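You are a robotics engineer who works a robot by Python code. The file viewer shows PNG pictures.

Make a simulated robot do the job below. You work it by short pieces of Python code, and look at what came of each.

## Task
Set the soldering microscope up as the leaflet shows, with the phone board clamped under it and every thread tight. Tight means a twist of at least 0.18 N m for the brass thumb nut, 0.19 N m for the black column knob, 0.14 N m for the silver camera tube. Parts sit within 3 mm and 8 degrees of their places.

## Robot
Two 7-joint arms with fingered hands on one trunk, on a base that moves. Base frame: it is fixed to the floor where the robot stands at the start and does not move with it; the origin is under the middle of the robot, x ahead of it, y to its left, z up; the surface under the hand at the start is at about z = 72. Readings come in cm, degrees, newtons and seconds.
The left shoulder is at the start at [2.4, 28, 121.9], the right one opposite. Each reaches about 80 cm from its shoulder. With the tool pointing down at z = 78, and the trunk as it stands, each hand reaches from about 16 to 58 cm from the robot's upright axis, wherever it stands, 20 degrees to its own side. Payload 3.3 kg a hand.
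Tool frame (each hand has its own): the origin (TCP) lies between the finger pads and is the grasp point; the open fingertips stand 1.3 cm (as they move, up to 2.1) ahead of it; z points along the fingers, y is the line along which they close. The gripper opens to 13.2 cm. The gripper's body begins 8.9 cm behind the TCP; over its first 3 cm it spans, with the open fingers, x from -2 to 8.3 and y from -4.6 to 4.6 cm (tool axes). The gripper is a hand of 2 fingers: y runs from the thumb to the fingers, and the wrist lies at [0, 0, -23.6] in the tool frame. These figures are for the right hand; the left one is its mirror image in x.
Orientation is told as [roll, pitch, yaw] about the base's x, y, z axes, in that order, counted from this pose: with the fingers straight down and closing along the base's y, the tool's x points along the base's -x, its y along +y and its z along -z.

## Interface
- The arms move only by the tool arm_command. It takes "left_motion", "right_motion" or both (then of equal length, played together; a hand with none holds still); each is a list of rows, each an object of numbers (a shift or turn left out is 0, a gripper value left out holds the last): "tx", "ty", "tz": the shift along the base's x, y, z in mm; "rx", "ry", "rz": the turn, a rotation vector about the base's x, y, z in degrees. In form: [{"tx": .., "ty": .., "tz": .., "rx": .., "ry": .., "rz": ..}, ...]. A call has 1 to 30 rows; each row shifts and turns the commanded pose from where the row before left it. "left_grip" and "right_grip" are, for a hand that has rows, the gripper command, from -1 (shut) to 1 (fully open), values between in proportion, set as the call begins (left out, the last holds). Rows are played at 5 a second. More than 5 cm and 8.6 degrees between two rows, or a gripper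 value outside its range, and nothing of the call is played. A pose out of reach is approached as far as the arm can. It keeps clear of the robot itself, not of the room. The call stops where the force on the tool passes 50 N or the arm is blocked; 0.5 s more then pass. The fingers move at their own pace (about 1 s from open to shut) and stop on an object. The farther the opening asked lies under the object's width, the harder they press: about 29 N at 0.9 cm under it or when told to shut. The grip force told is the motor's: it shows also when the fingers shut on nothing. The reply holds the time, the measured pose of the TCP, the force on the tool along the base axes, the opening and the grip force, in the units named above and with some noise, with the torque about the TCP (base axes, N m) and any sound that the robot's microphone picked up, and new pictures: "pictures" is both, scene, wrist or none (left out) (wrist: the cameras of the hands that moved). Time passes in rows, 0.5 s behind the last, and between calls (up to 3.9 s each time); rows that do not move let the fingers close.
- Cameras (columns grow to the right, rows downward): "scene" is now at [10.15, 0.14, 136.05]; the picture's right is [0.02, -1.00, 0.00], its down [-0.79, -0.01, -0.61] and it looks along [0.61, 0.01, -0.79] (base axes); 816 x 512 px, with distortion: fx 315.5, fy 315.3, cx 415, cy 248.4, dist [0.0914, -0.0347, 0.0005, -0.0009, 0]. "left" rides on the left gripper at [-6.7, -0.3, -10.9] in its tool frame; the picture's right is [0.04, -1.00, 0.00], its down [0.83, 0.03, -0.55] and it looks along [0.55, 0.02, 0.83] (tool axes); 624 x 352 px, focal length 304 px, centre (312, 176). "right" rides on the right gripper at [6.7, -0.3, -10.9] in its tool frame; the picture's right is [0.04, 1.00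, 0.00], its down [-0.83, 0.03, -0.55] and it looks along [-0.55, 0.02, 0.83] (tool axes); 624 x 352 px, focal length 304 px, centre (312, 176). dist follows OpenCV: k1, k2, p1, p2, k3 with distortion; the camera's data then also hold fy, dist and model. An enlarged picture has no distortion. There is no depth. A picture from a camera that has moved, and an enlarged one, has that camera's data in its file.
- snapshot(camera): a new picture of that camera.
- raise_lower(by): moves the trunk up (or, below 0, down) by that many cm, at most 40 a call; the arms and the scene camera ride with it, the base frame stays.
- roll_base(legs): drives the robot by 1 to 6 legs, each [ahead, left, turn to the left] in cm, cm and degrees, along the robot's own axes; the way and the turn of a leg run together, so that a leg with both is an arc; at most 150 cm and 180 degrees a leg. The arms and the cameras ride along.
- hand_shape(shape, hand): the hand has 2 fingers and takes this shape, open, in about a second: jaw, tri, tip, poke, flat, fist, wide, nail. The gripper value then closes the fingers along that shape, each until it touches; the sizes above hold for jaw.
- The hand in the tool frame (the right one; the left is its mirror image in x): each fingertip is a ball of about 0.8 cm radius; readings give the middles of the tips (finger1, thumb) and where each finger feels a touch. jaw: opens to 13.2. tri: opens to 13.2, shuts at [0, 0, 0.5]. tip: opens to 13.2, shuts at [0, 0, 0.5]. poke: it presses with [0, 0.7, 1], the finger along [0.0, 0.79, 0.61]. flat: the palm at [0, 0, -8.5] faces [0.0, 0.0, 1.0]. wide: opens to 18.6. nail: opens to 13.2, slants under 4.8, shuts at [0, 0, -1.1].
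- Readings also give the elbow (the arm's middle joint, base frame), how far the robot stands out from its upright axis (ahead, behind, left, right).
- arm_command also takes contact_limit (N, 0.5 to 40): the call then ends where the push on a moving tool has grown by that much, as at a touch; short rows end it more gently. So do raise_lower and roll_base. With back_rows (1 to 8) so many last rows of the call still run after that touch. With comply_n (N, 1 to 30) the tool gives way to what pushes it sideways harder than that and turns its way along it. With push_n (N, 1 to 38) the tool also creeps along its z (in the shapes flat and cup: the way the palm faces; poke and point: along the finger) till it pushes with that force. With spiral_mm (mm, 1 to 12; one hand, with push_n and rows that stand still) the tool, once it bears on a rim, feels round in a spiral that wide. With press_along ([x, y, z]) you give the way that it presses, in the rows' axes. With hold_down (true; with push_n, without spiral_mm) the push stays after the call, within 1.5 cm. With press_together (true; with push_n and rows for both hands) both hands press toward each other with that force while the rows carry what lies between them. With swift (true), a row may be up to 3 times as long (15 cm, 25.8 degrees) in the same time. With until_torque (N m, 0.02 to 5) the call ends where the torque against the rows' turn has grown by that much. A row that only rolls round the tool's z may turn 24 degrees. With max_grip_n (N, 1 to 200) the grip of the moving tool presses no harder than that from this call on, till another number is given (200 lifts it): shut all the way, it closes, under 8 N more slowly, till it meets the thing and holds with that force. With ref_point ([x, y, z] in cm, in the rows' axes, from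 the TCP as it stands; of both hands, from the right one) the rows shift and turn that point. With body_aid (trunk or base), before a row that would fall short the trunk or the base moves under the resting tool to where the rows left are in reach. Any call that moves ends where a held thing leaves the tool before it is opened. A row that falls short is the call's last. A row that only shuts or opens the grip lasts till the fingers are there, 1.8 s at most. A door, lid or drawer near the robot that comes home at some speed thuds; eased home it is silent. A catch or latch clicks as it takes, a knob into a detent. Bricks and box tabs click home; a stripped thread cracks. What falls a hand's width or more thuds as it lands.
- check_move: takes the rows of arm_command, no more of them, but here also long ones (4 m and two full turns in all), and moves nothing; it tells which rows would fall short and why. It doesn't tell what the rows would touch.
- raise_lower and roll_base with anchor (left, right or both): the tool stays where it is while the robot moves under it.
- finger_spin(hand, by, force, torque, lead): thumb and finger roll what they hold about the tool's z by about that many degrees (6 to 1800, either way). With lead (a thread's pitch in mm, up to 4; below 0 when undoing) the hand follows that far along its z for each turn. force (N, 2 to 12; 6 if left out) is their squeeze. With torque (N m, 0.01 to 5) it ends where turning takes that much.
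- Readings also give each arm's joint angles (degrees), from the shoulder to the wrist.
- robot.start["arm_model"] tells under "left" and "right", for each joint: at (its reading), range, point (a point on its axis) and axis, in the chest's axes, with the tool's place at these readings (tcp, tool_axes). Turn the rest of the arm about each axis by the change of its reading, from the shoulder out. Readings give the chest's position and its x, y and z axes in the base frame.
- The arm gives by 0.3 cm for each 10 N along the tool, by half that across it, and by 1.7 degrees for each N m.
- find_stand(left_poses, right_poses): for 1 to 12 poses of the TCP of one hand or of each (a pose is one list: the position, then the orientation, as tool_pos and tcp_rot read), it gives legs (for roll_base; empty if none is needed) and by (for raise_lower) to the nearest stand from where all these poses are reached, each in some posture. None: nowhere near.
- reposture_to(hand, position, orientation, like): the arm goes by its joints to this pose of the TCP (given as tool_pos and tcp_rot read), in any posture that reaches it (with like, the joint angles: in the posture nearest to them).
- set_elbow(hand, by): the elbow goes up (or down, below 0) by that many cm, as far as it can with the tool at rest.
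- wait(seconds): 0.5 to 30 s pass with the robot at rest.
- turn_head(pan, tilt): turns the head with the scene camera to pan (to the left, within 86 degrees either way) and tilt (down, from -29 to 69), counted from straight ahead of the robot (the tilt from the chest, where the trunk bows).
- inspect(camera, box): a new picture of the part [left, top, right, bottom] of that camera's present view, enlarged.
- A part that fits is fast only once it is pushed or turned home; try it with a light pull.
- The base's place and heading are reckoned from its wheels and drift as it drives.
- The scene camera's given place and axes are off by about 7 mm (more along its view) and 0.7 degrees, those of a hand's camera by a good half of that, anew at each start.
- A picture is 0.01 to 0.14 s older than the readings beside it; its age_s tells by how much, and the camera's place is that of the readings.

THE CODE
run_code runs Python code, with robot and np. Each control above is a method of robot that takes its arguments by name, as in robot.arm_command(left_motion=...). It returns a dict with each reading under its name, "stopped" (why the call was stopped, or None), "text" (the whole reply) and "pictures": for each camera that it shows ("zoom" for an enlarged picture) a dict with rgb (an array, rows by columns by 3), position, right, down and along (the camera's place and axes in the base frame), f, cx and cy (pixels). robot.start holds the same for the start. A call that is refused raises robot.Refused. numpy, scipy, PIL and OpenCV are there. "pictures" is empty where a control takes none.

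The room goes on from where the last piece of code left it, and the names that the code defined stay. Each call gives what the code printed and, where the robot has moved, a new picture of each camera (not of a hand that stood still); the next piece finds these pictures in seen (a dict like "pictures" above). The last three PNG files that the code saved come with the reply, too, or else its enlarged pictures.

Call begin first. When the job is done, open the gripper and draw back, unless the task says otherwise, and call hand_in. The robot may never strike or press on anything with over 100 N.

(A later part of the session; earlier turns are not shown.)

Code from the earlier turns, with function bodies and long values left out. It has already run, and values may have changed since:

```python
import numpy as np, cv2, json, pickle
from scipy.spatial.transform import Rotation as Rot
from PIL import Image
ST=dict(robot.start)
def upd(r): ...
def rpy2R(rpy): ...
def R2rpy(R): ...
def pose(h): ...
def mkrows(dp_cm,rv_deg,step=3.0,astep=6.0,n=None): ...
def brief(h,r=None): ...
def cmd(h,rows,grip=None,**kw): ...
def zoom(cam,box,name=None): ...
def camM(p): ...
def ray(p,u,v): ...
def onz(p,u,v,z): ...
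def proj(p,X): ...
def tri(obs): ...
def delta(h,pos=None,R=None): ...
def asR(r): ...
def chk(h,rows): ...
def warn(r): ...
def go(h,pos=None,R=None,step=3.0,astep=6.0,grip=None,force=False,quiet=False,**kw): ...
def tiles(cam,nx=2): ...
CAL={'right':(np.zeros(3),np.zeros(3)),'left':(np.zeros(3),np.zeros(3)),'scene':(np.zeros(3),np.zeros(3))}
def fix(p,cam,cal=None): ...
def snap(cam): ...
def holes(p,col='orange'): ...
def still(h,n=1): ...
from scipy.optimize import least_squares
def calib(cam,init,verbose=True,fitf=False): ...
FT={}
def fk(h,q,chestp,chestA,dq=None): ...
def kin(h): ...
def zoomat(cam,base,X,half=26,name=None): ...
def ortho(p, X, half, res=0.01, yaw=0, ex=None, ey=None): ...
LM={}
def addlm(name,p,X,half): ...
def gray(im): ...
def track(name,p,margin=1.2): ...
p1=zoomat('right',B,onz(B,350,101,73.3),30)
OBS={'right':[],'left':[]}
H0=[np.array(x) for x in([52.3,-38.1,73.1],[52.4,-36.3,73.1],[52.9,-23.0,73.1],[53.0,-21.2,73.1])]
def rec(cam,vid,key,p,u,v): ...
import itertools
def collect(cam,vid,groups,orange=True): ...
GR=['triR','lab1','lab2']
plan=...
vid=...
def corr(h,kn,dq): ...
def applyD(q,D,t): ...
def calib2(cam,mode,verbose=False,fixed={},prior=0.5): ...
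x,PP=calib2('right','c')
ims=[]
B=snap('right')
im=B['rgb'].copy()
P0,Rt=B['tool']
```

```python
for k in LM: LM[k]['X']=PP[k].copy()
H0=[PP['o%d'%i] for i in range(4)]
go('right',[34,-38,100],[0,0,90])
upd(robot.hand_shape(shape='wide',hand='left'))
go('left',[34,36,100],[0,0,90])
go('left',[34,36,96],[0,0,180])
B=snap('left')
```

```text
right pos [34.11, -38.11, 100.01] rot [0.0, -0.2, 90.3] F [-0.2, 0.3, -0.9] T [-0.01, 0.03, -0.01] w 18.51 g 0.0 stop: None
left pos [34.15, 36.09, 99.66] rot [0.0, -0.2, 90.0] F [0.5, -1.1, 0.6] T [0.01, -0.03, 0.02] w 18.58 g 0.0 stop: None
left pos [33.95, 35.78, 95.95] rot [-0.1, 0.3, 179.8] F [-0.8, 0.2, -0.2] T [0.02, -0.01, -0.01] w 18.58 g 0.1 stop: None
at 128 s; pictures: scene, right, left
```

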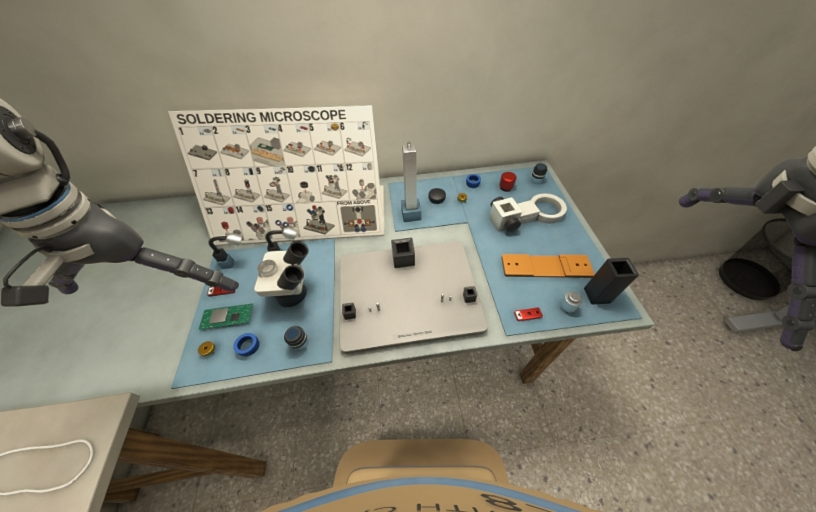

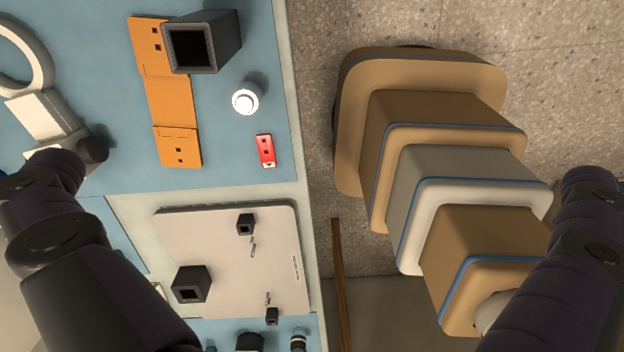

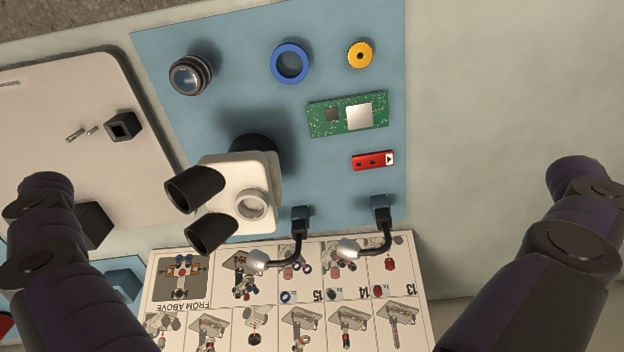

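```python
p1=zoomat('left',B,onz(B,348,114,72.7),30)
addlm('pcb1',p1,onz(B,317,120,72.7),0.8);addlm('pcb2',p1,onz(B,381,108,72.7),0.6)
Image.fromarray(p1['rgb'][::-1,::-1]).save('b.png')
p1=zoomat('left',B,onz(B,385,159,73.1),30);addlm('triL',p1,onz(B,388,159,73.1),0.8)
GL=['pcb1','pcb2','triL','lab1','lab2','triR']
vid=0;collect('left',vid,GL,False)
plan=[([32,42,86],[0,0,180]),([32,44,90],[0,15,180]),([36,42,95],[0,-15,180]),([36,48,93],[18,0,150]),([38,44,94],[0,0,90]),([42,44,95],[0,0,45]),([46,40,96],[0,0,0]),([46,38,97],[0,15,-45]),([40,18,96],[0,0,0]),([42,6,88],[0,0,0]),([38,8,84],[0,0,45]),([36,8,86],[0,0,90]),([34,12,94],[-15,0,90]),([32,6,86],[0,0,140]),([32,3,84],[0,0,180]),([30,14,94],[0,0,225]),([34,30,95],[0,0,240])]
for pos,rpy in plan:
    vid+=1
    try: go('left',pos,rpy,quiet=True)
    except RuntimeError as e: print('skip',pos,rpy);continue
    still('left',2)
    collect('left',vid,GL,False)
Image.fromarray(np.hstack([cv2.resize(LM[k]['T'],(160,160)) for k in LM])).save('a.png')
x,PL_=calib2('left','c',True)
```

```text
0 [33.95, 35.78, 95.95] [-0.1, 0.3, 179.8]  pcb1(0.98) pcb2(0.99) triL(1.00) lab1(0.95)
1 [31.98, 42.05, 86.02] [0.1, -0.2, -179.8]  pcb1(0.96) pcb2(0.99) triL(0.99)
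2 [32.18, 43.76, 89.95] [-0.2, 15.1, 179.6]  pcb1(0.98) pcb2(0.99) triL(1.00)
3 [35.95, 42.41, 95.32] [-0.1, -14.9, -179.8]  pcb1(0.98) pcb2(0.99) triL(0.99)
4 [35.94, 47.9, 92.77] [18.4, -0.1, 150.0]  pcb1(0.96) pcb2(0.98) triL(0.91) lab1(0.91) lab2(0.92) triR(0.84)
5 [38.08, 43.99, 94.0] [-0.3, -0.2, 90.1]  pcb1(0.98) pcb2(0.99) triL(0.92) lab1(0.91) lab2(0.92)
6 [42.28, 44.03, 95.05] [0.1, 0.3, 44.9]  pcb1(0.98) pcb2(0.98) lab1(0.92)
7 [45.71, 39.87, 95.96] [0.3, 0.0, 0.0]  pcb1(0.98) pcb2(0.98) triL(0.98) lab1(1.00)
CHECK: left hand would fall short: row 6, 7, 8 (row 6: joint 3, 7 at its end (1 is at the shoulder); short by 0.2 cm and 5.0 degrees; another posture of the arm reaches the last pose; with body_aid the robot looks for a place from which the rows are in reach)
left fingertips at the last pose, as now bent (base frame): [[53.5, 45.1, 98.2], [39.1, 30.7, 98.5]]
skip [46, 38, 97] [0, 15, -45]
9 [40.03, 17.95, 95.98] [-0.1, -0.2, 0.2]  pcb2(0.99) lab1(0.95) lab2(0.96)
10 [41.91, 6.05, 87.96] [-0.1, -0.1, 0.1]  lab1(0.95) lab2(0.96)
11 [38.01, 7.98, 84.13] [-0.2, 0.2, 44.7]  lab1(0.92) lab2(0.95)
12 [36.03, 8.15, 86.03] [0.0, -0.2, 89.9]  lab1(0.95) lab2(0.95) triR(0.90)
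13 [34.1, 12.05, 94.02] [-15.0, 0.0, 89.8]  lab1(0.96) lab2(0.96) triR(0.90)
14 [31.94, 5.93, 85.88] [0.2, -0.2, 140.4]  lab1(0.97) lab2(0.97) triR(0.89)
15 [31.87, 2.83, 84.0] [-0.3, 0.1, 179.7]  lab1(0.97) lab2(0.98)
16 [30.23, 14.02, 93.85] [0.0, 0.3, -135.0]  pcb1(0.95) pcb2(0.96) triL(0.97) lab1(0.98)
17 [34.06, 30.18, 95.17] [0.2, -0.3, -119.8]  pcb1(0.98) pcb2(0.97) triL(0.99)
c t [ 0.25  0.16 -0.41] w [-0.07 -0.11  0.04] dq [ 0.  0.  0. -0. -0.  0. -0.] rms mm 3.168 
   sd [0.28 0.35 0.43 0.35 0.4  0.3  7.92 7.92 7.92 7.92 7.92 7.92 7.92]
0 [-0.3 -0.2 -0.1 -0.1 -0.4 -0.1 -1.8 -0.2]
1 [-0.1  0.4 -0.2  0.5 -0.4  0.3]
2 [ 0.4 -0.3  0.8 -0.2  0.6 -0.1]
3 [-0.1  0.   0.   0.2 -0.3  0. ]
4 [-0.8 -0.1 -0.8 -0.  -1.4 -0.1  0.3  0.   0.3 -0.1 -0.  -0.7]
5 [-0.3 -0.8 -0.4 -1.5 -0.2 -1.5  0.6  0.2  0.7  0.4]
6 [ 0.5  0.2  0.7  0.2  1.5 -0.5]
7 [ -0.   -1.   -0.   -1.2   0.1  -0.7 -29.3  15.1]
9 [ 0.4  0.3  0.  -0.2 -0.1  0. ]
10 [0.9 0.3 1.  0.5]
11 [-1.  -0.3 -1.1 -0.1]
12 [0.8 0.1 0.8 0.3 0.5 0.9]
13 [-0.1 -0.4 -0.1 -0.4 -0.4 -0.7]
14 [-0.3  0.2 -0.3  0.2  0.1  0.4]
15 [ 0.1 -0.5  0.3 -0.4]
16 [-0.2  0.2 -0.3  0.2 -0.1  0.1 -0.5  1.3]
17 [0.7 0.6 0.7 0.8 0.8 0.8]
   {'lab1': array([35.7 ,  3.64, 74.14]), 'lab2': array([36.38, -1.42, 74.17]), 'pcb1': array([41.64, 36.46, 73.55]), 'pcb2': array([40.49, 43.96, 73.54]), 'triL': array([47.48, 45.44, 73.44]), 'triR': array([ 40.21, -20.67,  73.62])}
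at 166 s; pictures: scene, left, b.png, a.png
```

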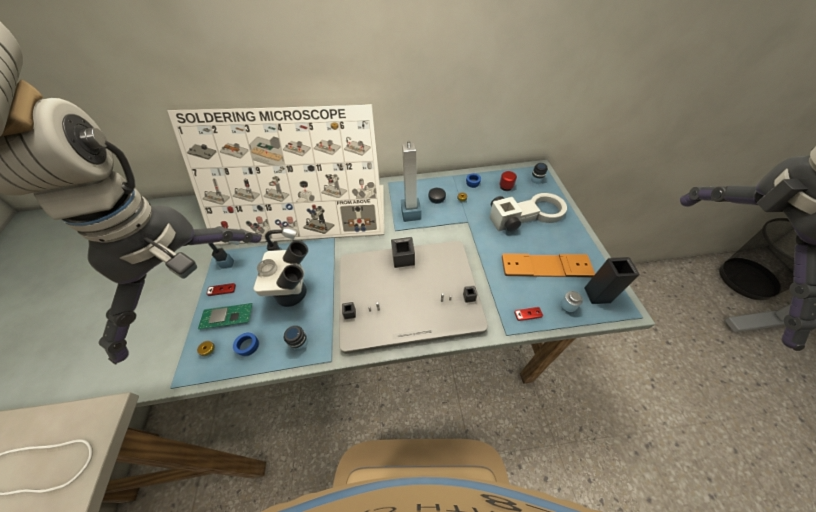

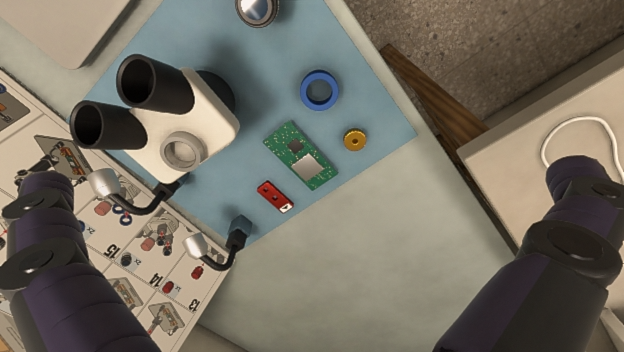

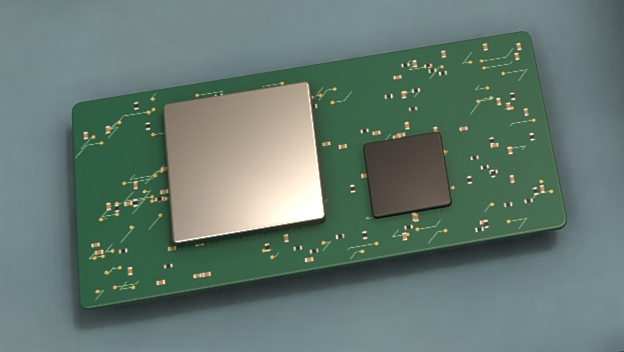

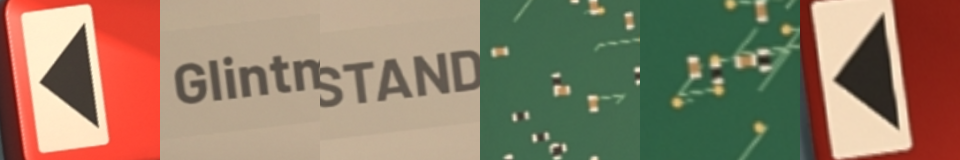

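```python
OBS['left']=[o for o in OBS['left'] if not(o['vid']==7 and o['key']=='lab1')]
x,PL_=calib2('left','c');CAL['left']=(x[:3],x[3:6])
for k in('pcb1','pcb2','triL'): LM[k]['X']=PL_[k].copy()
go('left',[36,10,96],[0,0,180])
upd(robot.hand_shape(shape='jaw',hand='left'))
go('left',[42,3,80],[0,0,180],grip=-0.9)
print(ST['left_fingertips'])
go('left',[42,3,76.5],[0,0,180],step=1)
r=cmd('left',[{'tz':-0.7}]*30,contact_limit=2.0);brief('left');print(r['text'])
```

```text
c t [ 0.2   0.17 -0.44] w [-0.11 -0.2   0.06] dq [-0. -0.  0.  0. -0.  0.  0.] rms mm 0.553 
   sd [0.05 0.06 0.08 0.06 0.07 0.05 1.38 1.38 1.38 1.38 1.38 1.38 1.38]
   {'lab1': array([35.7 ,  3.63, 74.1 ]), 'lab2': array([36.39, -1.46, 74.11]), 'pcb1': array([41.63, 36.46, 73.52]), 'pcb2': array([40.48, 43.97, 73.51]), 'triL': array([47.47, 45.46, 73.42]), 'triR': array([ 40.27, -20.8 ,  73.51])}
left pos [36.03, 9.95, 95.87] rot [-0.1, 0.1, 179.8] F [0.6, -0.3, 1.0] T [-0.02, -0.02, 0.0] w 18.58 g 0.0 stop: None
left pos [41.97, 2.92, 80.1] rot [-0.1, 0.1, 179.9] F [-1.0, -0.1, 0.6] T [0.01, 0.0, 0.02] w 0.77 g 0.1 stop: None
[[0.01, 0.24, 0.18], [-0.03, -0.91, 0.16]]
left pos [42.0, 3.17, 76.51] rot [0.2, -0.1, -179.8] F [0.0, -0.1, 0.0] T [-0.01, 0.01, -0.01] w 0.56 g 0.1 stop: None
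left pos [41.83, 3.34, 75.72] rot [0.2, 0.0, -179.8] F [-0.3, 0.0, 0.3] T [-0.03, 0.0, 0.01] w 0.57 g 0.0 stop: None
time_s: 180.2
left_tool_pos: [41.83, 3.34, 75.72]
left_tcp_rot: [0.2, 0.0, -179.8]
left_contact_force: [-0.3, 0.0, 0.3]
left_ft_torque: [-0.03, 0.0, 0.01]
left_gripper_width: 0.57
left_grasp_force: 0.0
left_shape: jaw
left_fingertips: [[0.05, 1.06, 0.48], [-0.03, -1.17, 0.43]]
left_joint angles: [78.9, -16.7, -118.4, 41.8, -64.0, 9.8, 64.1]
left_elbow: [28.79, 17.28, 114.57]
right_tool_pos: [34.14, -38.25, 99.99]
right_tcp_rot: [0.0, -0.2, 90.4]
right_contact_force: [-0.4, -0.7, -0.2]
right_ft_torque: [-0.03, -0.02, -0.02]
right_gripper_width: 18.51
right_grasp_force: 0.0
right_shape: wide
right_fingertips: [[0.01, 10.18, -1.33], [-0.04, -10.07, -1.55]]
right_joint angles: [134.8, 54.1, -128.9, 116.0, -77.8, 20.7, -34.7]
right_elbow: [17.38, -50.4, 133.31]
left joints allow a turn about the tool's z of: [20.0, -10.0]
trunk travel left (down, up): [-49.5, 26.6]
robot x, y, heading: [0.26, 0.08, 0.1]
stands out: [46.6, 28.0, 34.3, 58.0]
chest position: [0.89, -0.19, 121.6]
chest axes: [[0.9997, 0.0, -0.0241], [0.0, 1.0, 0.002], [0.0241, -0.002, 0.9997]]
head pan, tilt: [-0.1, 52.1]
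at 180 s; pictures: scene, left
```

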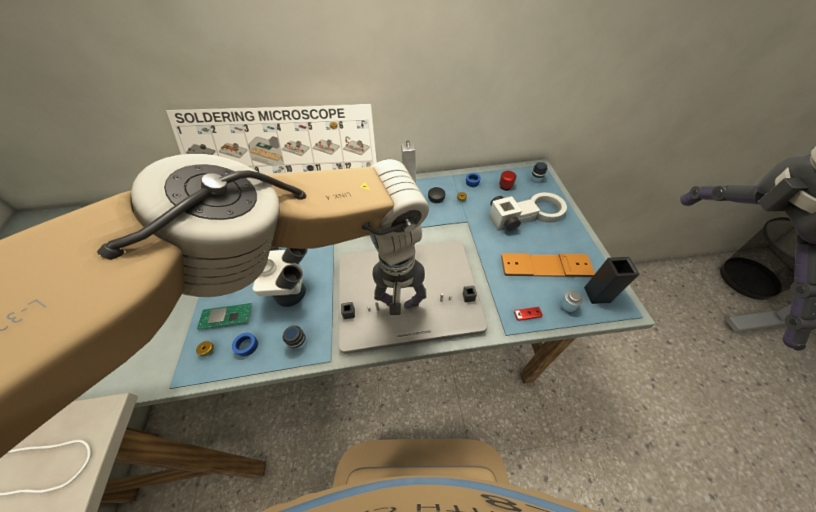

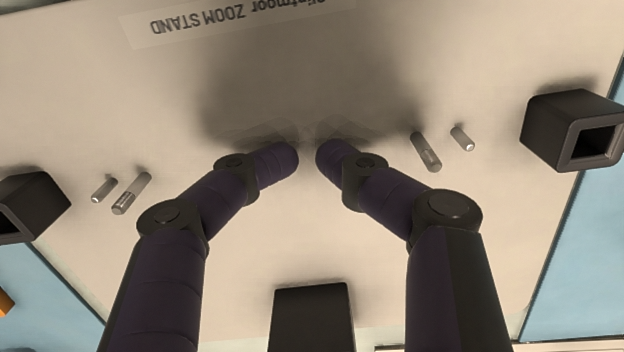

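```python
go('left',[38,8,88],[0,0,180])
B=snap('right')
def symfit(p,a,b):
    f=lambda x:np.r_[proj(p,[x[0],-x[1],x[2]])[0]-a,proj(p,[x[0],x[1],x[2]])[0]-b]
    s=least_squares(f,[15,12,50]);return s.x,np.abs(s.fun).max()
for a,b in[((384,122),(371,234)),((417,178),(399,276)),((467,255),(443,337)),((343,48),(334,198))]: print(symfit(B,a,b))
S=snap('scene')
print([onz(S,*uv,72.7) for uv in[(142,397),(340,368),(654,325),(548,161)]])
for pos,rpy in[([76,-13,74],[0,0,0]),([76,-13,74],[0,-30,0]),([83,-17,74],[0,-40,0]),([85,-37,76],[0,-40,0])]:
    r=robot.find_stand(right_poses=[pos+rpy]);print(pos,rpy,r['text'])
```

```text
left pos [38.01, 8.08, 88.16] rot [-0.2, 0.0, -179.7] F [0.5, 0.1, -0.5] T [0.03, 0.0, 0.01] w 0.57 g 0.0 stop: None
(array([16.91, 17.16, 47.44]), np.float64(5.117374925050967))
(array([13.34, 13.61, 64.39]), np.float64(5.9441311863078))
(array([ 9.36, 10.39, 80.03]), np.float64(7.804365805226155))
(array([25.19, 26.89, 19.22]), np.float64(3.508326075431569))
[array([25.54, 48.44, 72.7 ]), array([29.76, 14.31, 72.7 ]), array([ 38.9 , -49.24,  72.7 ]), array([ 93.45, -41.9 ,  72.7 ])]
[76, -13, 74] [0, 0, 0] legs: [[15.0, 0.0, 0.0], [0.0, 0.0, 30.0]]
by: -20.0
[76, -13, 74] [0, -30, 0] legs: [[15.0, 0.0, 0.0], [0.0, 0.0, 15.0]]
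by: -10.0
[83, -17, 74] [0, -40, 0] legs: [[15.0, 0.0, 0.0], [0.0, 0.0, 15.0]]
by: -20.0
[85, -37, 76] [0, -40, 0] legs: [[15.0, 0.0, 0.0], [0.0, 0.0, 15.0]]
by: -20.0
at 182 s; pictures: scene, left
```

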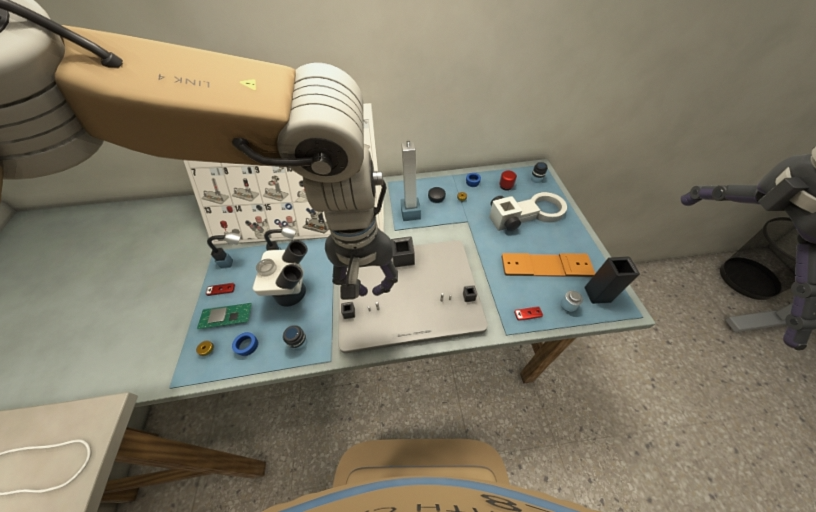

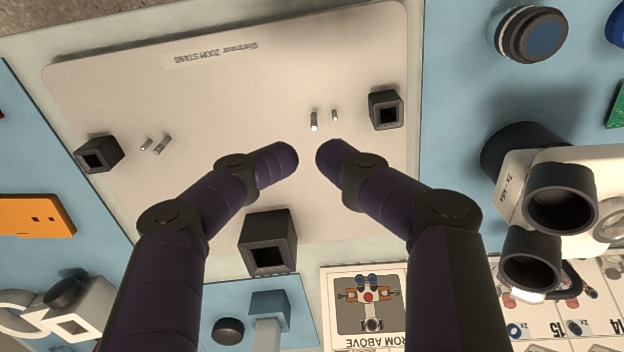

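```python
go('left',[32,14,98],[0,0,180])
r=upd(robot.roll_base(legs=[[10,0,0]]));warn(r);print(ST['robot x, y, heading'],ST['stopped'])
go('left',[42,3,84],[0,0,180])
print(ST['left_joint angles'],ST['left_elbow'])
go('left',[42,3,76.5],[0,0,180],step=1)
r=cmd('left',[{'tz':-0.7}]*30,contact_limit=2.0);brief('left');print(r['text'])
```

```text
left pos [32.32, 13.97, 98.04] rot [-0.2, 0.0, 179.8] F [-0.3, -0.2, 0.2] T [-0.01, 0.0, -0.01] w 0.57 g 0.0 stop: None
[10.2, -0.08, -0.0] None
left pos [41.86, 2.92, 84.08] rot [-0.1, 0.1, 179.8] F [0.0, 0.5, -0.6] T [-0.02, 0.01, 0.0] w 0.57 g 0.0 stop: None
[98.8, -7.9, -114.9, 94.2, -63.6, 5.3, 101.6] [40.75, 21.39, 123.63]
left pos [42.22, 2.99, 76.34] rot [0.1, 0.1, 179.8] F [0.7, 0.3, 0.1] T [-0.01, 0.0, -0.02] w 0.57 g 0.1 stop: None
left pos [42.19, 3.01, 75.37] rot [0.1, 0.0, -179.8] F [0.2, -0.1, -0.2] T [0.02, 0.02, 0.01] w 0.69 g 0.0 stop: stopped in row 19 (left hand): the force on the tool changed by as much as was asked; the commanded pose now lies on the row's line, as far along as the tool got
time_s: 193.7
left_tool_pos: [42.19, 3.01, 75.37]
left_tcp_rot: [0.1, 0.0, -179.8]
left_contact_force: [0.2, -0.1, -0.2]
left_ft_torque: [0.02, 0.02, 0.01]
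left_gripper_width: 0.69
left_grasp_force: 0.0
left_shape: jaw
left_fingertips: [[0.05, 1.06, 0.48], [0.08, -1.09, 0.35]]
left_joint angles: [82.5, -10.0, -120.1, 79.1, -60.3, -3.4, 90.8]
left_elbow: [40.11, 20.56, 115.98]
right_tool_pos: [44.11, -38.16, 99.96]
right_tcp_rot: [0.0, -0.2, 90.4]
right_contact_force: [-0.2, -0.2, -1.1]
right_ft_torque: [-0.01, -0.01, 0.01]
right_gripper_width: 18.51
right_grasp_force: 0.0
right_shape: wide
right_fingertips: [[0.01, 10.18, -1.33], [-0.04, -10.07, -1.55]]
right_joint angles: [134.7, 54.1, -129.0, 115.9, -77.7, 20.6, -34.7]
right_elbow: [27.37, -50.2, 133.73]
left joints allow a turn about the tool's z of: [90.0, -100.0]
trunk travel left (down, up): [-49.8, 26.3]
robot x, y, heading: [10.19, -0.08, -0.0]
stands out: [45.3, 29.3, 33.8, 58.0]
chest position: [10.77, -0.15, 121.58]
chest axes: [[0.9997, 0.0002, -0.0237], [-0.0002, 1.0, 0.0019], [0.0237, -0.0019, 0.9997]]
head pan, tilt: [-0.1, 52.1]
stopped in row 19 (left hand): the force on the tool changed by as much as was asked; the commanded pose now lies on the row's line, as far along as the tool got
at 194 s; pictures: scene, right, left
```

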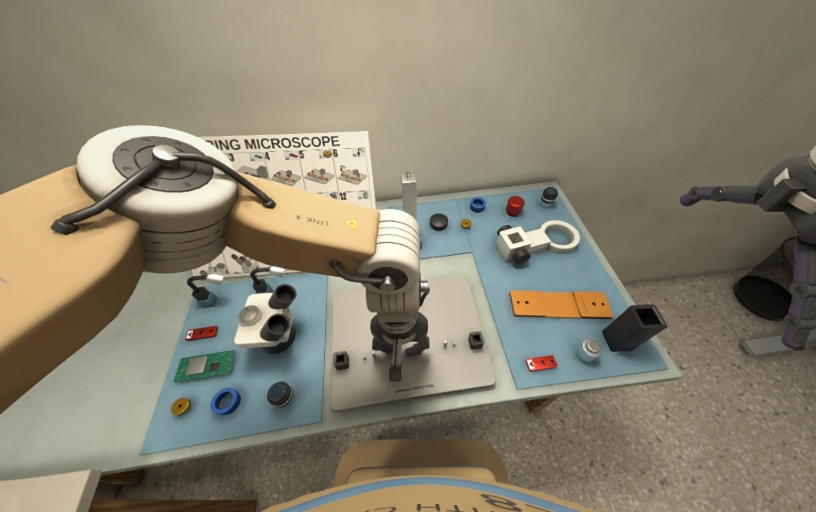

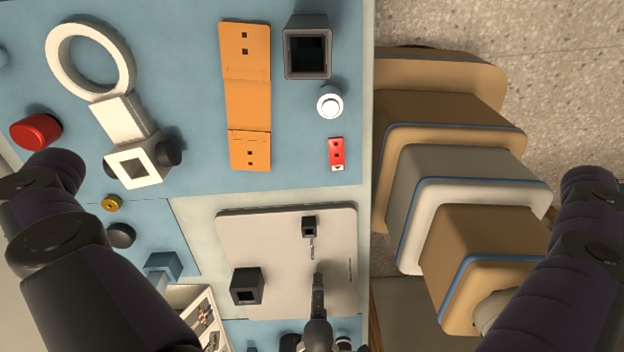

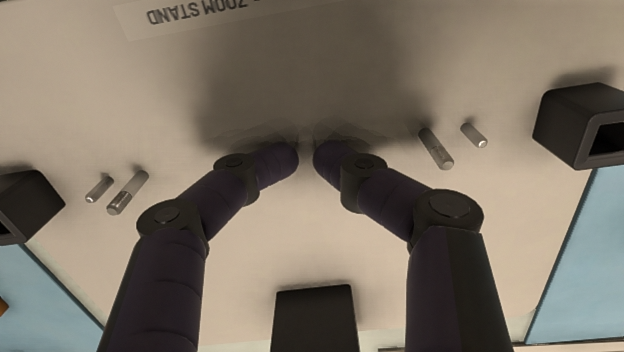

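```python
B=snap('left');P0,Rt=B['tool']
print([proj(B,P0+Rt@np.array(t)) for t in ST['left_fingertips']])
go('left',[42,5,92],[0,0,180])
go('left',[40,38,100],[0,0,150],grip=1)
upd(robot.hand_shape(shape='jaw',hand='right'))
go('right',[42,-10,96],[0,0,0],grip=-0.9)
go('right',[42,2,82],[0,0,0])
go('right',[42,2,76.3],[0,0,0],step=1)
r=cmd('right',[{'tz':-0.7}]*30,contact_limit=2.0);brief('right');print(r['right_fingertips'],r['right_joint angles'])
```

```text
[array([[280.48, 163.07]]), array([[328.44, 163.57]])]
left pos [41.94, 5.0, 91.85] rot [0.1, 0.0, -179.8] F [-0.4, -0.4, -0.6] T [-0.01, 0.0, -0.02] w 0.57 g 0.1 stop: None
left pos [40.02, 37.97, 100.16] rot [0.0, -0.2, 149.8] F [0.1, 0.5, 0.1] T [-0.02, -0.01, 0.01] w 13.17 g 0.0 stop: None
right pos [42.04, -9.82, 96.01] rot [0.0, -0.2, 0.0] F [0.7, -0.4, 0.8] T [0.03, 0.0, 0.0] w 0.69 g 0.0 stop: None
right pos [41.75, 1.88, 81.93] rot [-0.2, 0.0, 0.2] F [0.2, 0.4, 0.0] T [0.01, 0.02, -0.02] w 0.69 g 0.1 stop: None
CHECK: right hand would fall short: row 6 (row 6: the arm would meet the robot's body; short by 0.9 cm and 0.0 degrees; the last pose is in reach with the trunk moved by -10.0 cm; with body_aid the robot looks for a place from which the rows are in reach)
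right fingertips at the last pose, as now bent (base frame): [[42.2, 3.2, 75.8], [42.1, 0.9, 75.8]]
Traceback (most recent call last):
  File "code26", line 9, in <module>
    go('right',[42,2,76.3],[0,0,0],step=1)
    ~~^^^^^^^^^^^^^^^^^^^^^^^^^^^^^^^^^^^^
  File "code9", line 8, in go
    print('CHECK:',c['text']);raise RuntimeError('out of reach')
                              ^^^^^^^^^^^^^^^^^^^^^^^^^^^^^^^^^^
RuntimeError: out of reach
at 206 s; pictures: scene, right, left
```

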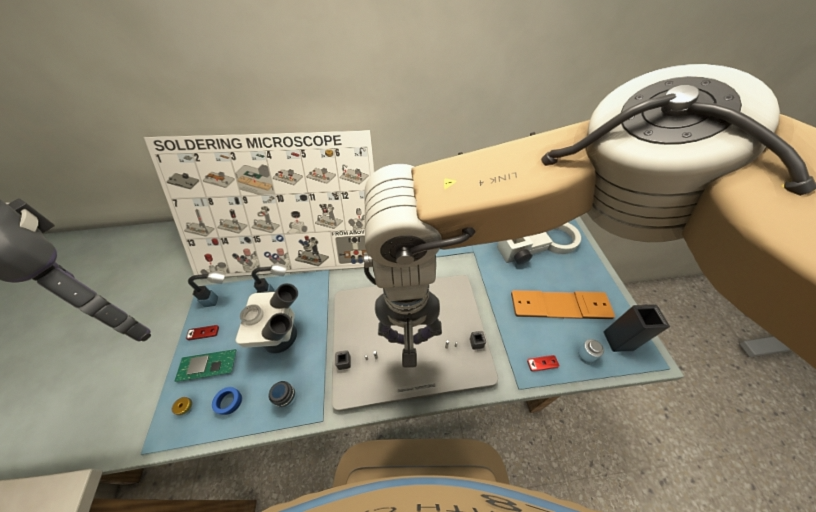

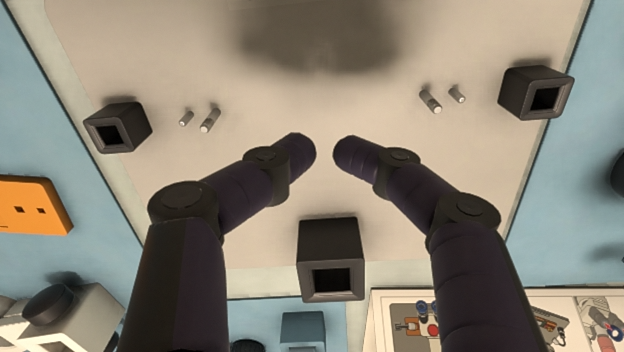

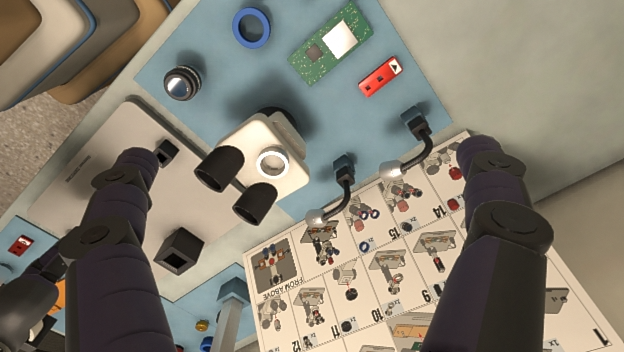

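```python
go('right',[42,-2,94],[0,0,0])
go('left',[42,48,103],[0,0,120])
r=upd(robot.raise_lower(by=-10));warn(r);brief('left');brief('right')
go('right',[42,2,82],[0,0,0])
go('right',[42,2,76.3],[0,0,0],step=1)
r=cmd('right',[{'tz':-0.7}]*30,contact_limit=2.0);brief('right');print(r['right_fingertips'],r['right_joint angles'])
```

```text
right pos [42.06, -2.09, 93.93] rot [0.2, 0.1, -0.4] F [0.8, -0.2, 0.5] T [-0.01, 0.02, 0.0] w 0.69 g 0.1 stop: None
  ! left hand out of reach, approached as far as the arm can: row 5 (row 5: joint 3, 5 at its end (1 is at the shoulder); short by 0.7 cm and 2.0 degrees)
left pos [41.71, 47.32, 102.77] rot [-0.2, 0.1, 121.9] F [0.4, -0.5, 0.8] T [-0.01, 0.01, -0.01] w 13.17 g 0.0 stop: None
left pos [42.06, 47.19, 92.63] rot [0.4, -0.3, 121.9] F [0.1, 0.5, 0.1] T [0.02, 0.02, 0.0] w 13.17 g 0.1 stop: None
right pos [42.26, -2.02, 84.15] rot [0.2, 0.2, -0.4] F [0.6, -0.7, -0.5] T [0.03, -0.01, -0.01] w 0.69 g 0.0 stop: None
right pos [42.12, 2.2, 82.0] rot [0.0, -0.2, 0.1] F [-0.1, 0.1, -0.3] T [0.03, -0.01, -0.01] w 0.69 g 0.0 stop: None
right pos [41.68, 1.8, 76.04] rot [-0.2, 0.0, 0.1] F [0.1, -0.4, -0.4] T [0.0, 0.02, 0.01] w 0.69 g 0.0 stop: None
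right pos [41.83, 2.0, 75.33] rot [-0.2, 0.0, 0.1] F [0.1, 0.8, 1.4] T [-0.03, 0.0, -0.03] w 0.67 g 0.0 stop: stopped in row 15 (right hand): the force on the tool changed by as much as was asked; the commanded pose now lies on the row's line, as far along as the tool got
[[-0.05, 1.1, 0.52], [0.02, -1.19, 0.52]] [97.9, -16.9, -112.2, 82.6, -67.2, 7.5, 100.0]
at 217 s; pictures: scene, right, left
```

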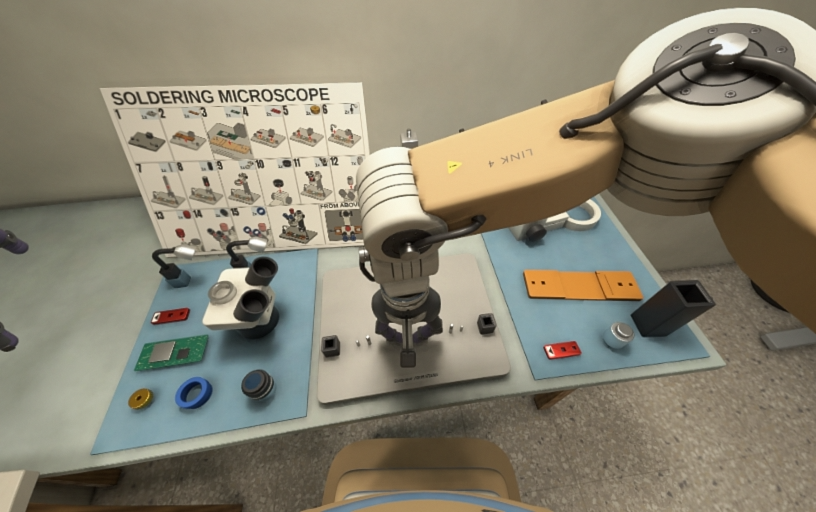

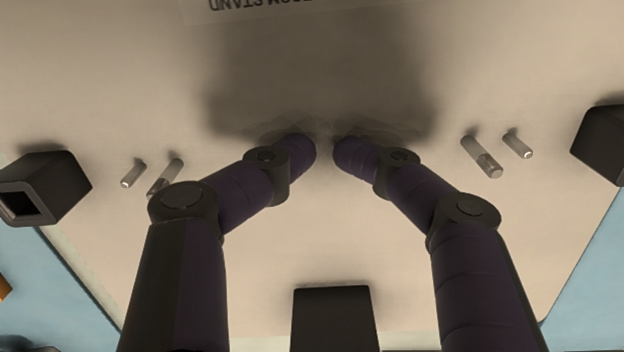

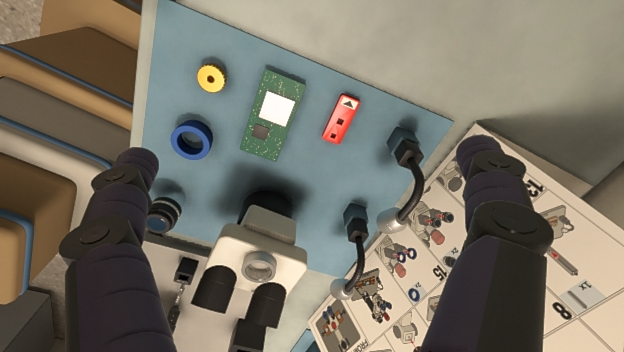

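```python
x,PP=calib2('right','c',fixed={'lab1':np.array([35.6,3.66,74.03]),'lab2':np.array([36.3,-1.45,74.03])})
CAL['right']=(x[:3],x[3:6])
for k in('triR',): LM[k]['X']=PP[k].copy()
LM['lab1']['X']=np.array([35.62,3.66,74.03]);LM['lab2']['X']=np.array([36.32,-1.45,74.03])
H0=[PP['o%d'%i] for i in range(4)]
B=snap('right');P0,Rt=B['tool']
print([proj(B,P0+Rt@np.array(t)) for t in ST['right_fingertips']])
def grid(p,step=50,flip=False):
    im=p['rgb'].copy()
    for u in range(0,im.shape[1],step):
        cv2.line(im,(u,0),(u,6),(255,255,0),1);cv2.putText(im,str(u),(u+2,16),0,0.35,(255,255,0),1)
    for v in range(0,im.shape[0],step):
        cv2.line(im,(0,v),(6,v),(255,255,0),1);cv2.putText(im,str(v),(8,v+4),0,0.35,(255,255,0),1)
    return im
def save(ims,name='a.png',cols=2):
    ims=[i['rgb'] if isinstance(i,dict) else i for i in ims]
    H=max(i.shape[0] for i in ims);W=max(i.shape[1] for i in ims);cols=min(cols,len(ims))
    rows=-(-len(ims)//cols);out=np.zeros((rows*H,cols*W,3),np.uint8)
    for k,i in enumerate(ims): out[k//cols*H:k//cols*H+i.shape[0],k%cols*W:k%cols*W+i.shape[1]]=i
    Image.fromarray(out).save(name)
go('right',[40,2,82],[0,0,7.7],grip=1);still('right',3)
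B=snap('right')
V1=[zoomat('right',B,X,30) for X in([43.3,-6,75],[41.2,9.3,75])]
for nm in('lab1','lab2'):
    print(nm,track(nm,zoomat('right',B,LM[nm]['X'],30)))
go('right',[44,-2,84],[0,0,97.7]);still('right',2)
B=snap('right')
V2=[zoomat('right',B,X,30) for X in([43.3,-6,75],[41.2,9.3,75])]
save(V1+V2)
```

```text
code19:36: RuntimeWarning: invalid value encountered in sqrt
  print(mode,'t',s.x[:3].round(2),'w',s.x[3:6].round(2),'dq',s.x[6:13].round(2),'rms mm',np.sqrt(np.mean(e**2)).round(3),'\n   sd',np.sqrt(np.diag(cov))[:13].round(2))
c t [-0.41  0.26 -0.34] w [0.33 0.51 0.12] dq [ 0.  0. -0.  0. -0.  0.  0.] rms mm 0.686 
   sd [0.06 0.06 0.04 0.09 0.09 0.05 1.71 1.71 1.71 1.71 1.71 1.71 1.71]
   {'lab1': array([34.45,  2.32, 74.39]), 'lab2': array([35.85, -0.95, 73.37]), 'o0': array([ 52.55, -38.34,  73.65]), 'o1': array([ 52.6 , -36.55,  73.63]), 'o2': array([ 53.  , -22.97,  73.57]), 'o3': array([ 53.05, -21.17,  73.57]), 'triR': array([ 40.29, -21.04,  73.24])}
[array([[349.23, 156.14]]), array([[297.69, 152.84]])]
right pos [40.1, 1.99, 82.08] rot [0.0, 0.0, 7.6] F [1.1, 0.5, 0.0] T [0.0, 0.0, 0.03] w 12.35 g 0.1 stop: None
lab1 (array([35.39,  3.6 , 74.03]), 0.8707897067070007)
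lab2 (array([36.08, -1.49, 74.03]), 0.8486204147338867)
right pos [43.99, -2.24, 83.86] rot [0.5, 0.2, 97.5] F [-0.4, 0.1, 0.5] T [0.0, -0.02, -0.02] w 13.07 g 0.1 stop: None
at 224 s; pictures: scene, right, a.png
```

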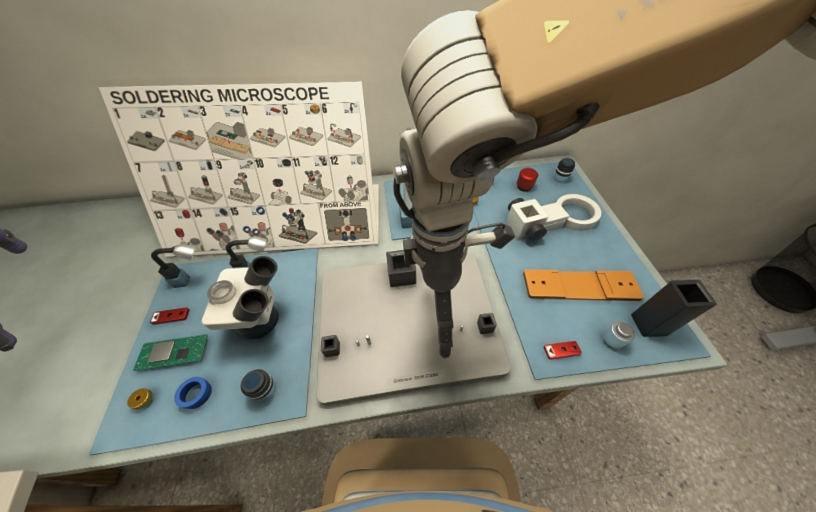

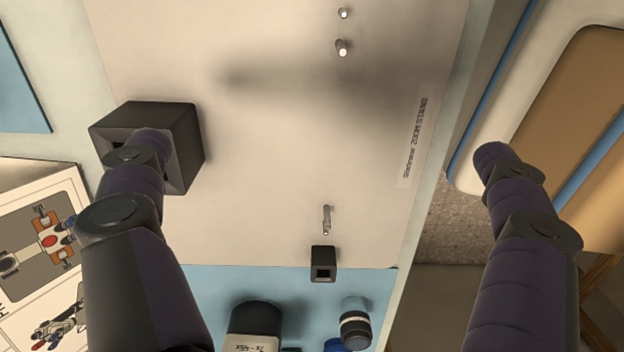

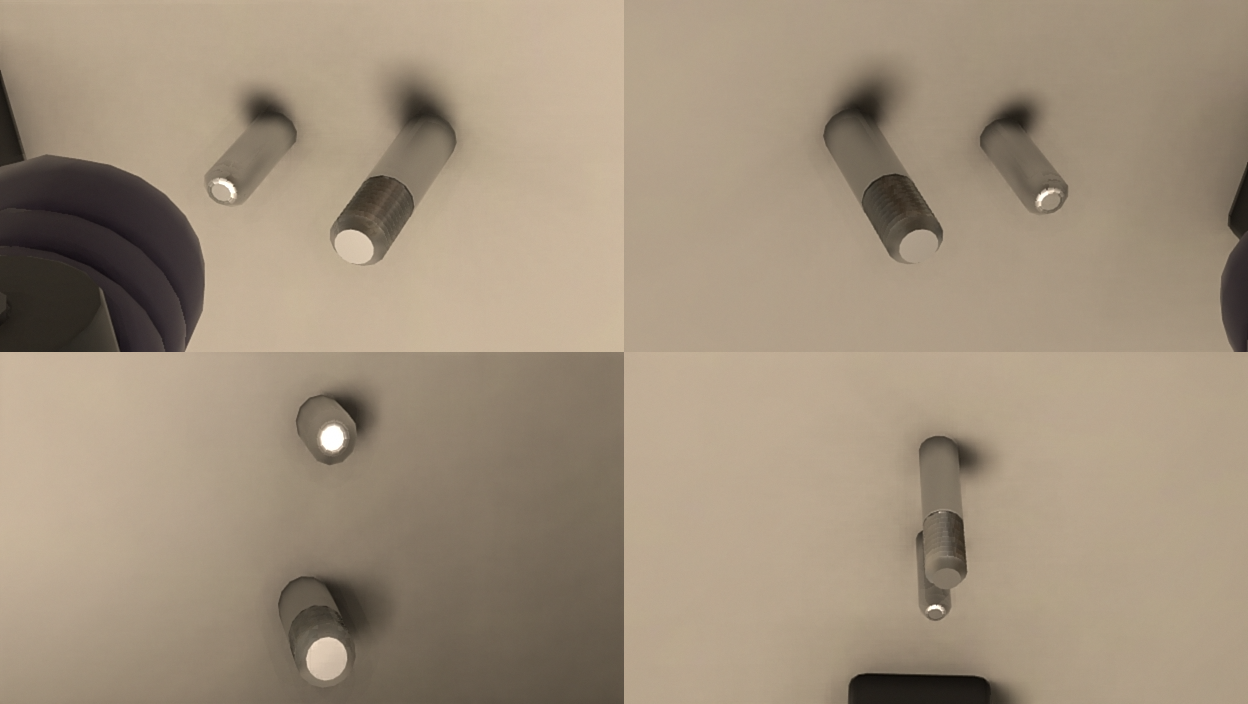

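```python
PIN={}
for nm,o in{'Rs':[(V1[0],222,190),(V2[0],331,438-352)],'Rt':[(V1[0],354,247),(V2[0],326,658-352)],'Lt':[(V1[1],919-624,246),(V2[1],946-624,577-352)],'Ls':[(V1[1],1049-624,200),(V2[1],935-624,611-352)]}.items():
    X,e=tri(o);PIN[nm]=X;print(nm,X,np.round(e,3))
d=PIN['Ls']-PIN['Rs'];print(np.degrees(np.arctan2(-d[0],d[1])),np.linalg.norm(d),np.linalg.norm(PIN['Lt']-PIN['Rt']),(PIN['Lt']+PIN['Rt'])/2)
print(np.linalg.norm(H0[0]-H0[3]),np.linalg.norm(H0[1]-H0[2]))
for nm,(p,u,v) in{'Rs':(V1[0],275,132),'Rt':(V1[0],429,139),'Lt':(V1[1],850-624,135),'Ls':(V1[1],1001-624,138)}.items(): print(nm,onz(p,u,v,74.03))
a=zoom('scene',[205,118,260,160]);b=zoom('scene',[245,112,325,162]);
save([cv2.resize(a['rgb'],None,fx=1,fy=1),b['rgb']],cols=1)
```

```text
Rs [43.31 -6.74 75.61] [0.02 0.02]
Rt [43.06 -4.96 76.8 ] [0.01 0.01]
Lt [41.24  8.58 76.79] [0.01 0.01]
Ls [41.   10.34 75.63] [0.02 0.02]
7.695838785497111 17.239344813377432 13.65342066482933 [42.15  1.81 76.79]
17.178509360440152 13.582739780870897
Rs [43.31 -6.74 74.03]
Rt [43.09 -4.97 74.03]
Lt [41.27  8.57 74.03]
Ls [41.   10.33 74.03]
at 224 s; pictures: a.png
```

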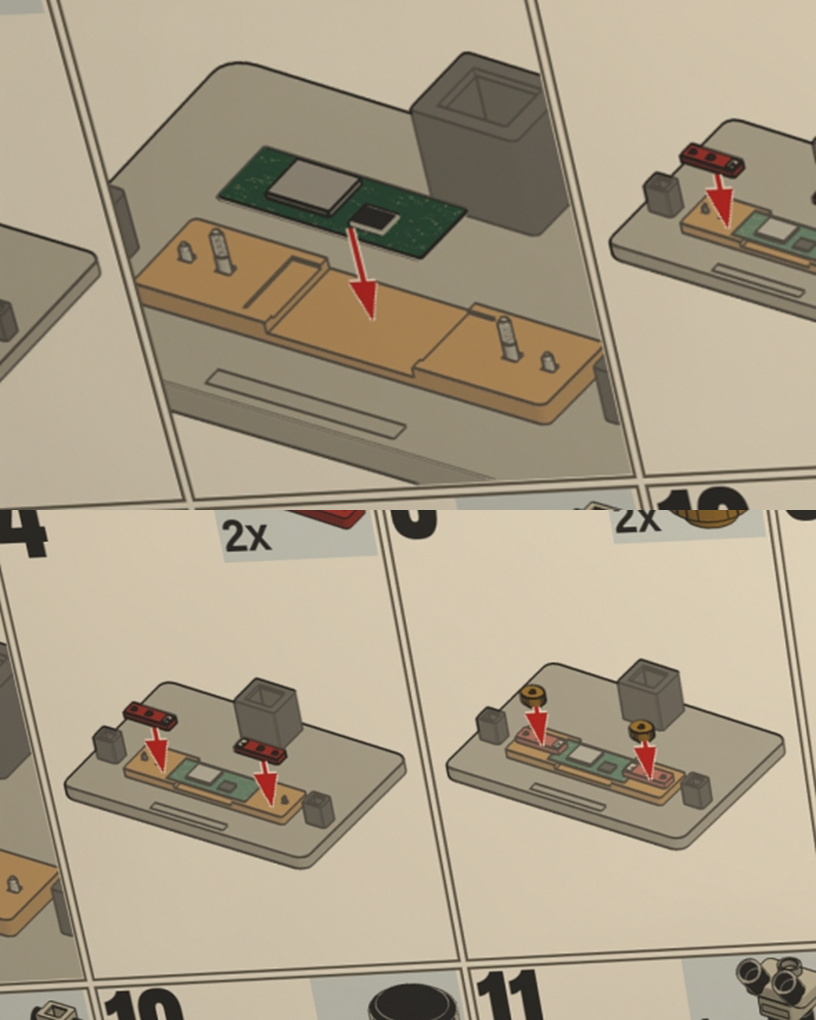

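```python
go('right',[46,-22,88],[0,0,40])
go('right',[41,-26,83],[0,-15,0]);still('right',2)
B=snap('right')
W1=[zoomat('right',B,X,45) for X in([51,-24,73],[51,-33,73])]
go('right',[48,-24,88],[0,0,40])
go('right',[52.8,-29.8,82],[0,0,88.3]);still('right',2)
B=snap('right')
W2=[zoomat('right',B,X,55) for X in([53,-24,73],[52.8,-32,73])]
save(W1+W2)
```

```text
right pos [45.89, -22.04, 88.18] rot [-0.3, -0.3, 40.3] F [-0.2, -0.4, 1.0] T [0.0, 0.02, -0.02] w 13.07 g 0.0 stop: None
right pos [41.22, -26.0, 82.83] rot [-0.1, -14.8, 0.3] F [-0.3, -0.6, -0.4] T [0.04, -0.02, 0.03] w 13.07 g 0.1 stop: None
right pos [48.1, -23.87, 88.09] rot [0.3, 0.0, 39.9] F [-0.3, -0.5, -0.3] T [-0.03, -0.01, -0.01] w 13.07 g 0.1 stop: None
right pos [52.65, -29.85, 81.85] rot [0.0, -0.3, 88.3] F [0.5, 0.5, 0.6] T [0.03, 0.02, 0.01] w 13.07 g 0.1 stop: None
at 234 s; pictures: scene, right, a.png
```

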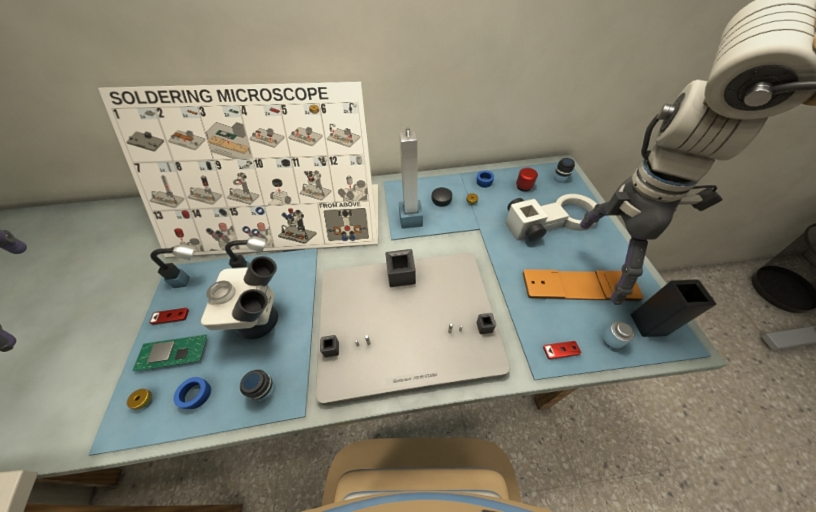

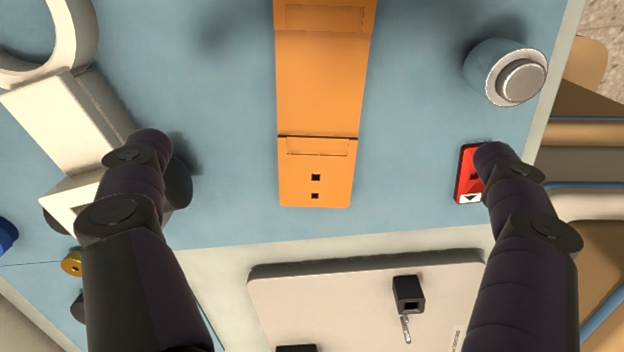

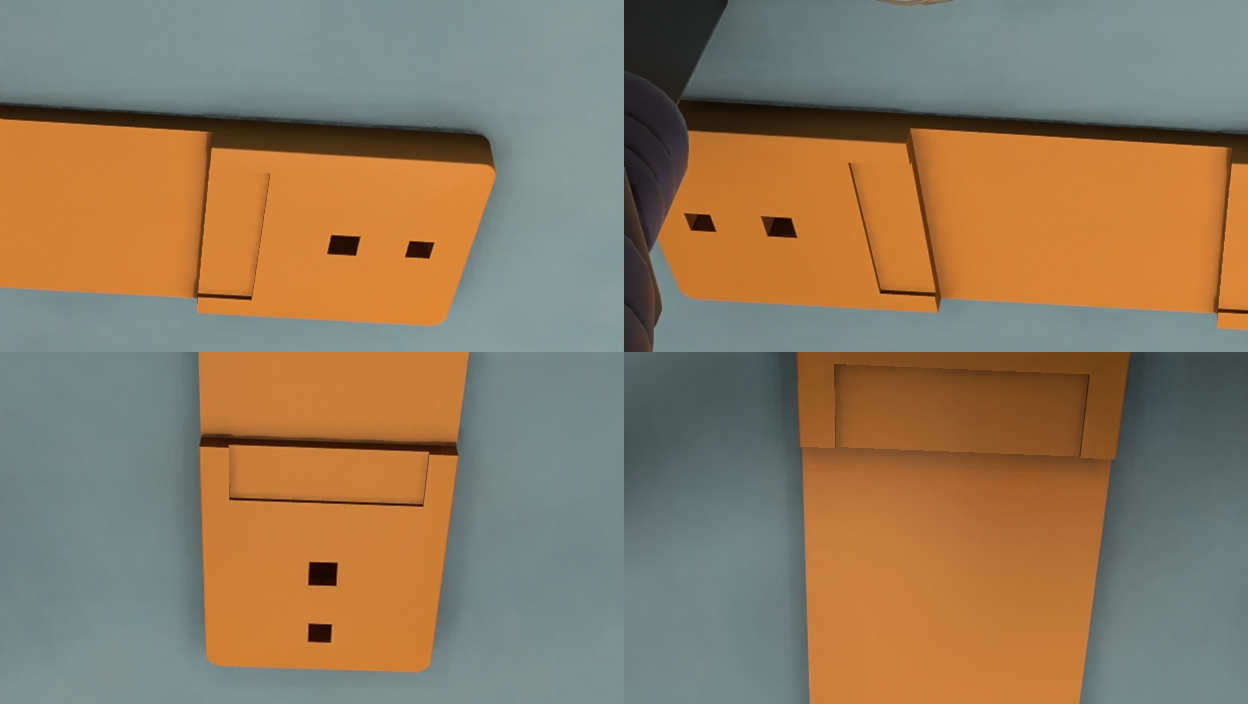

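```python
def zat(p,u,v,xy):
    o,d=ray(p,u,v);t=((np.array(xy[:2])-o[:2])@d[:2])/(d[:2]@d[:2]);return (o+t*d)[2]
X,e=tri([(W1[0],212,148),(W2[0],458,455-352)]);print('near corner',X,e)
print('floor',zat(W1[0],211,133,X),'bottom',zat(W1[0],211,116,X))
X2,e=tri([(W1[0],198,312),(W2[0],200,447-352)]);print('far corner',X2,e)
h1=sorted(holes(W1[0]));h2=sorted(holes(W2[0]),key=lambda a:a[1])
for a,b in zip(h1,h2): print(tri([(W1[0],*a[:2]),(W2[0],*b[:2])]))
zt=73.65
for a in h2: print(onz(W2[0],*a[:2],zt))
print('pocket',[onz(W2[0],u,v-352,zt) for u,v in[(230,500),(423,506)]],[onz(W2[1],u-624,v-352,zt) for u,v in[(835,364),(1089,375),(800,447),(1116,460)]])
print('end',[onz(W2[0],u,v-352,zt) for u,v in[(220,666),(420,671)]])
print('holes size',[np.linalg.norm(onz(W2[0],a,b-352,zt)-onz(W2[0],c,b-352,zt)) for a,c,b in[(308.5,337.5,574),(308,332,633)]])
print('pin dia',[np.linalg.norm(onz(V2[0],a,b-352,z)-onz(V2[0],c,b-352,z)) for a,c,b,z in[(297,355,658,76.6),(307,356,438,75.4)]])
```

```text
near corner [ 49.74 -26.29  73.49] [0.029952803006174814, 0.02995280300617535]
floor 72.99814774559533 bottom 72.45206381686955
far corner [ 55.53 -26.42  73.47] [0.03534709447541351, 0.035347094475398536]
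(array([ 52.73, -23.07,  73.51]), [0.05871530836558269, 0.058715308365586326])
(array([ 52.78, -21.26,  73.51]), [0.06512023938010811, 0.06512023938009939])
[ 52.75 -23.1   73.65]
[ 52.8  -21.29  73.65]
pocket [array([ 54.91, -25.12,  73.65]), array([ 50.46, -25.01,  73.65])] [array([ 54.64, -34.8 ,  73.65]), array([ 50.2 , -34.67,  73.65]), array([ 55.33, -33.48,  73.65]), array([ 49.56, -33.31,  73.65])]
end [array([ 55.36, -20.16,  73.65]), array([ 50.17, -20.07,  73.65])]
holes size [np.float64(0.7015610799613257), np.float64(0.6056524756360587)]
pin dia [np.float64(0.5730753429917272), np.float64(0.48392445769974357)]
at 234 s; pictures: none, as the robot has not moved
```

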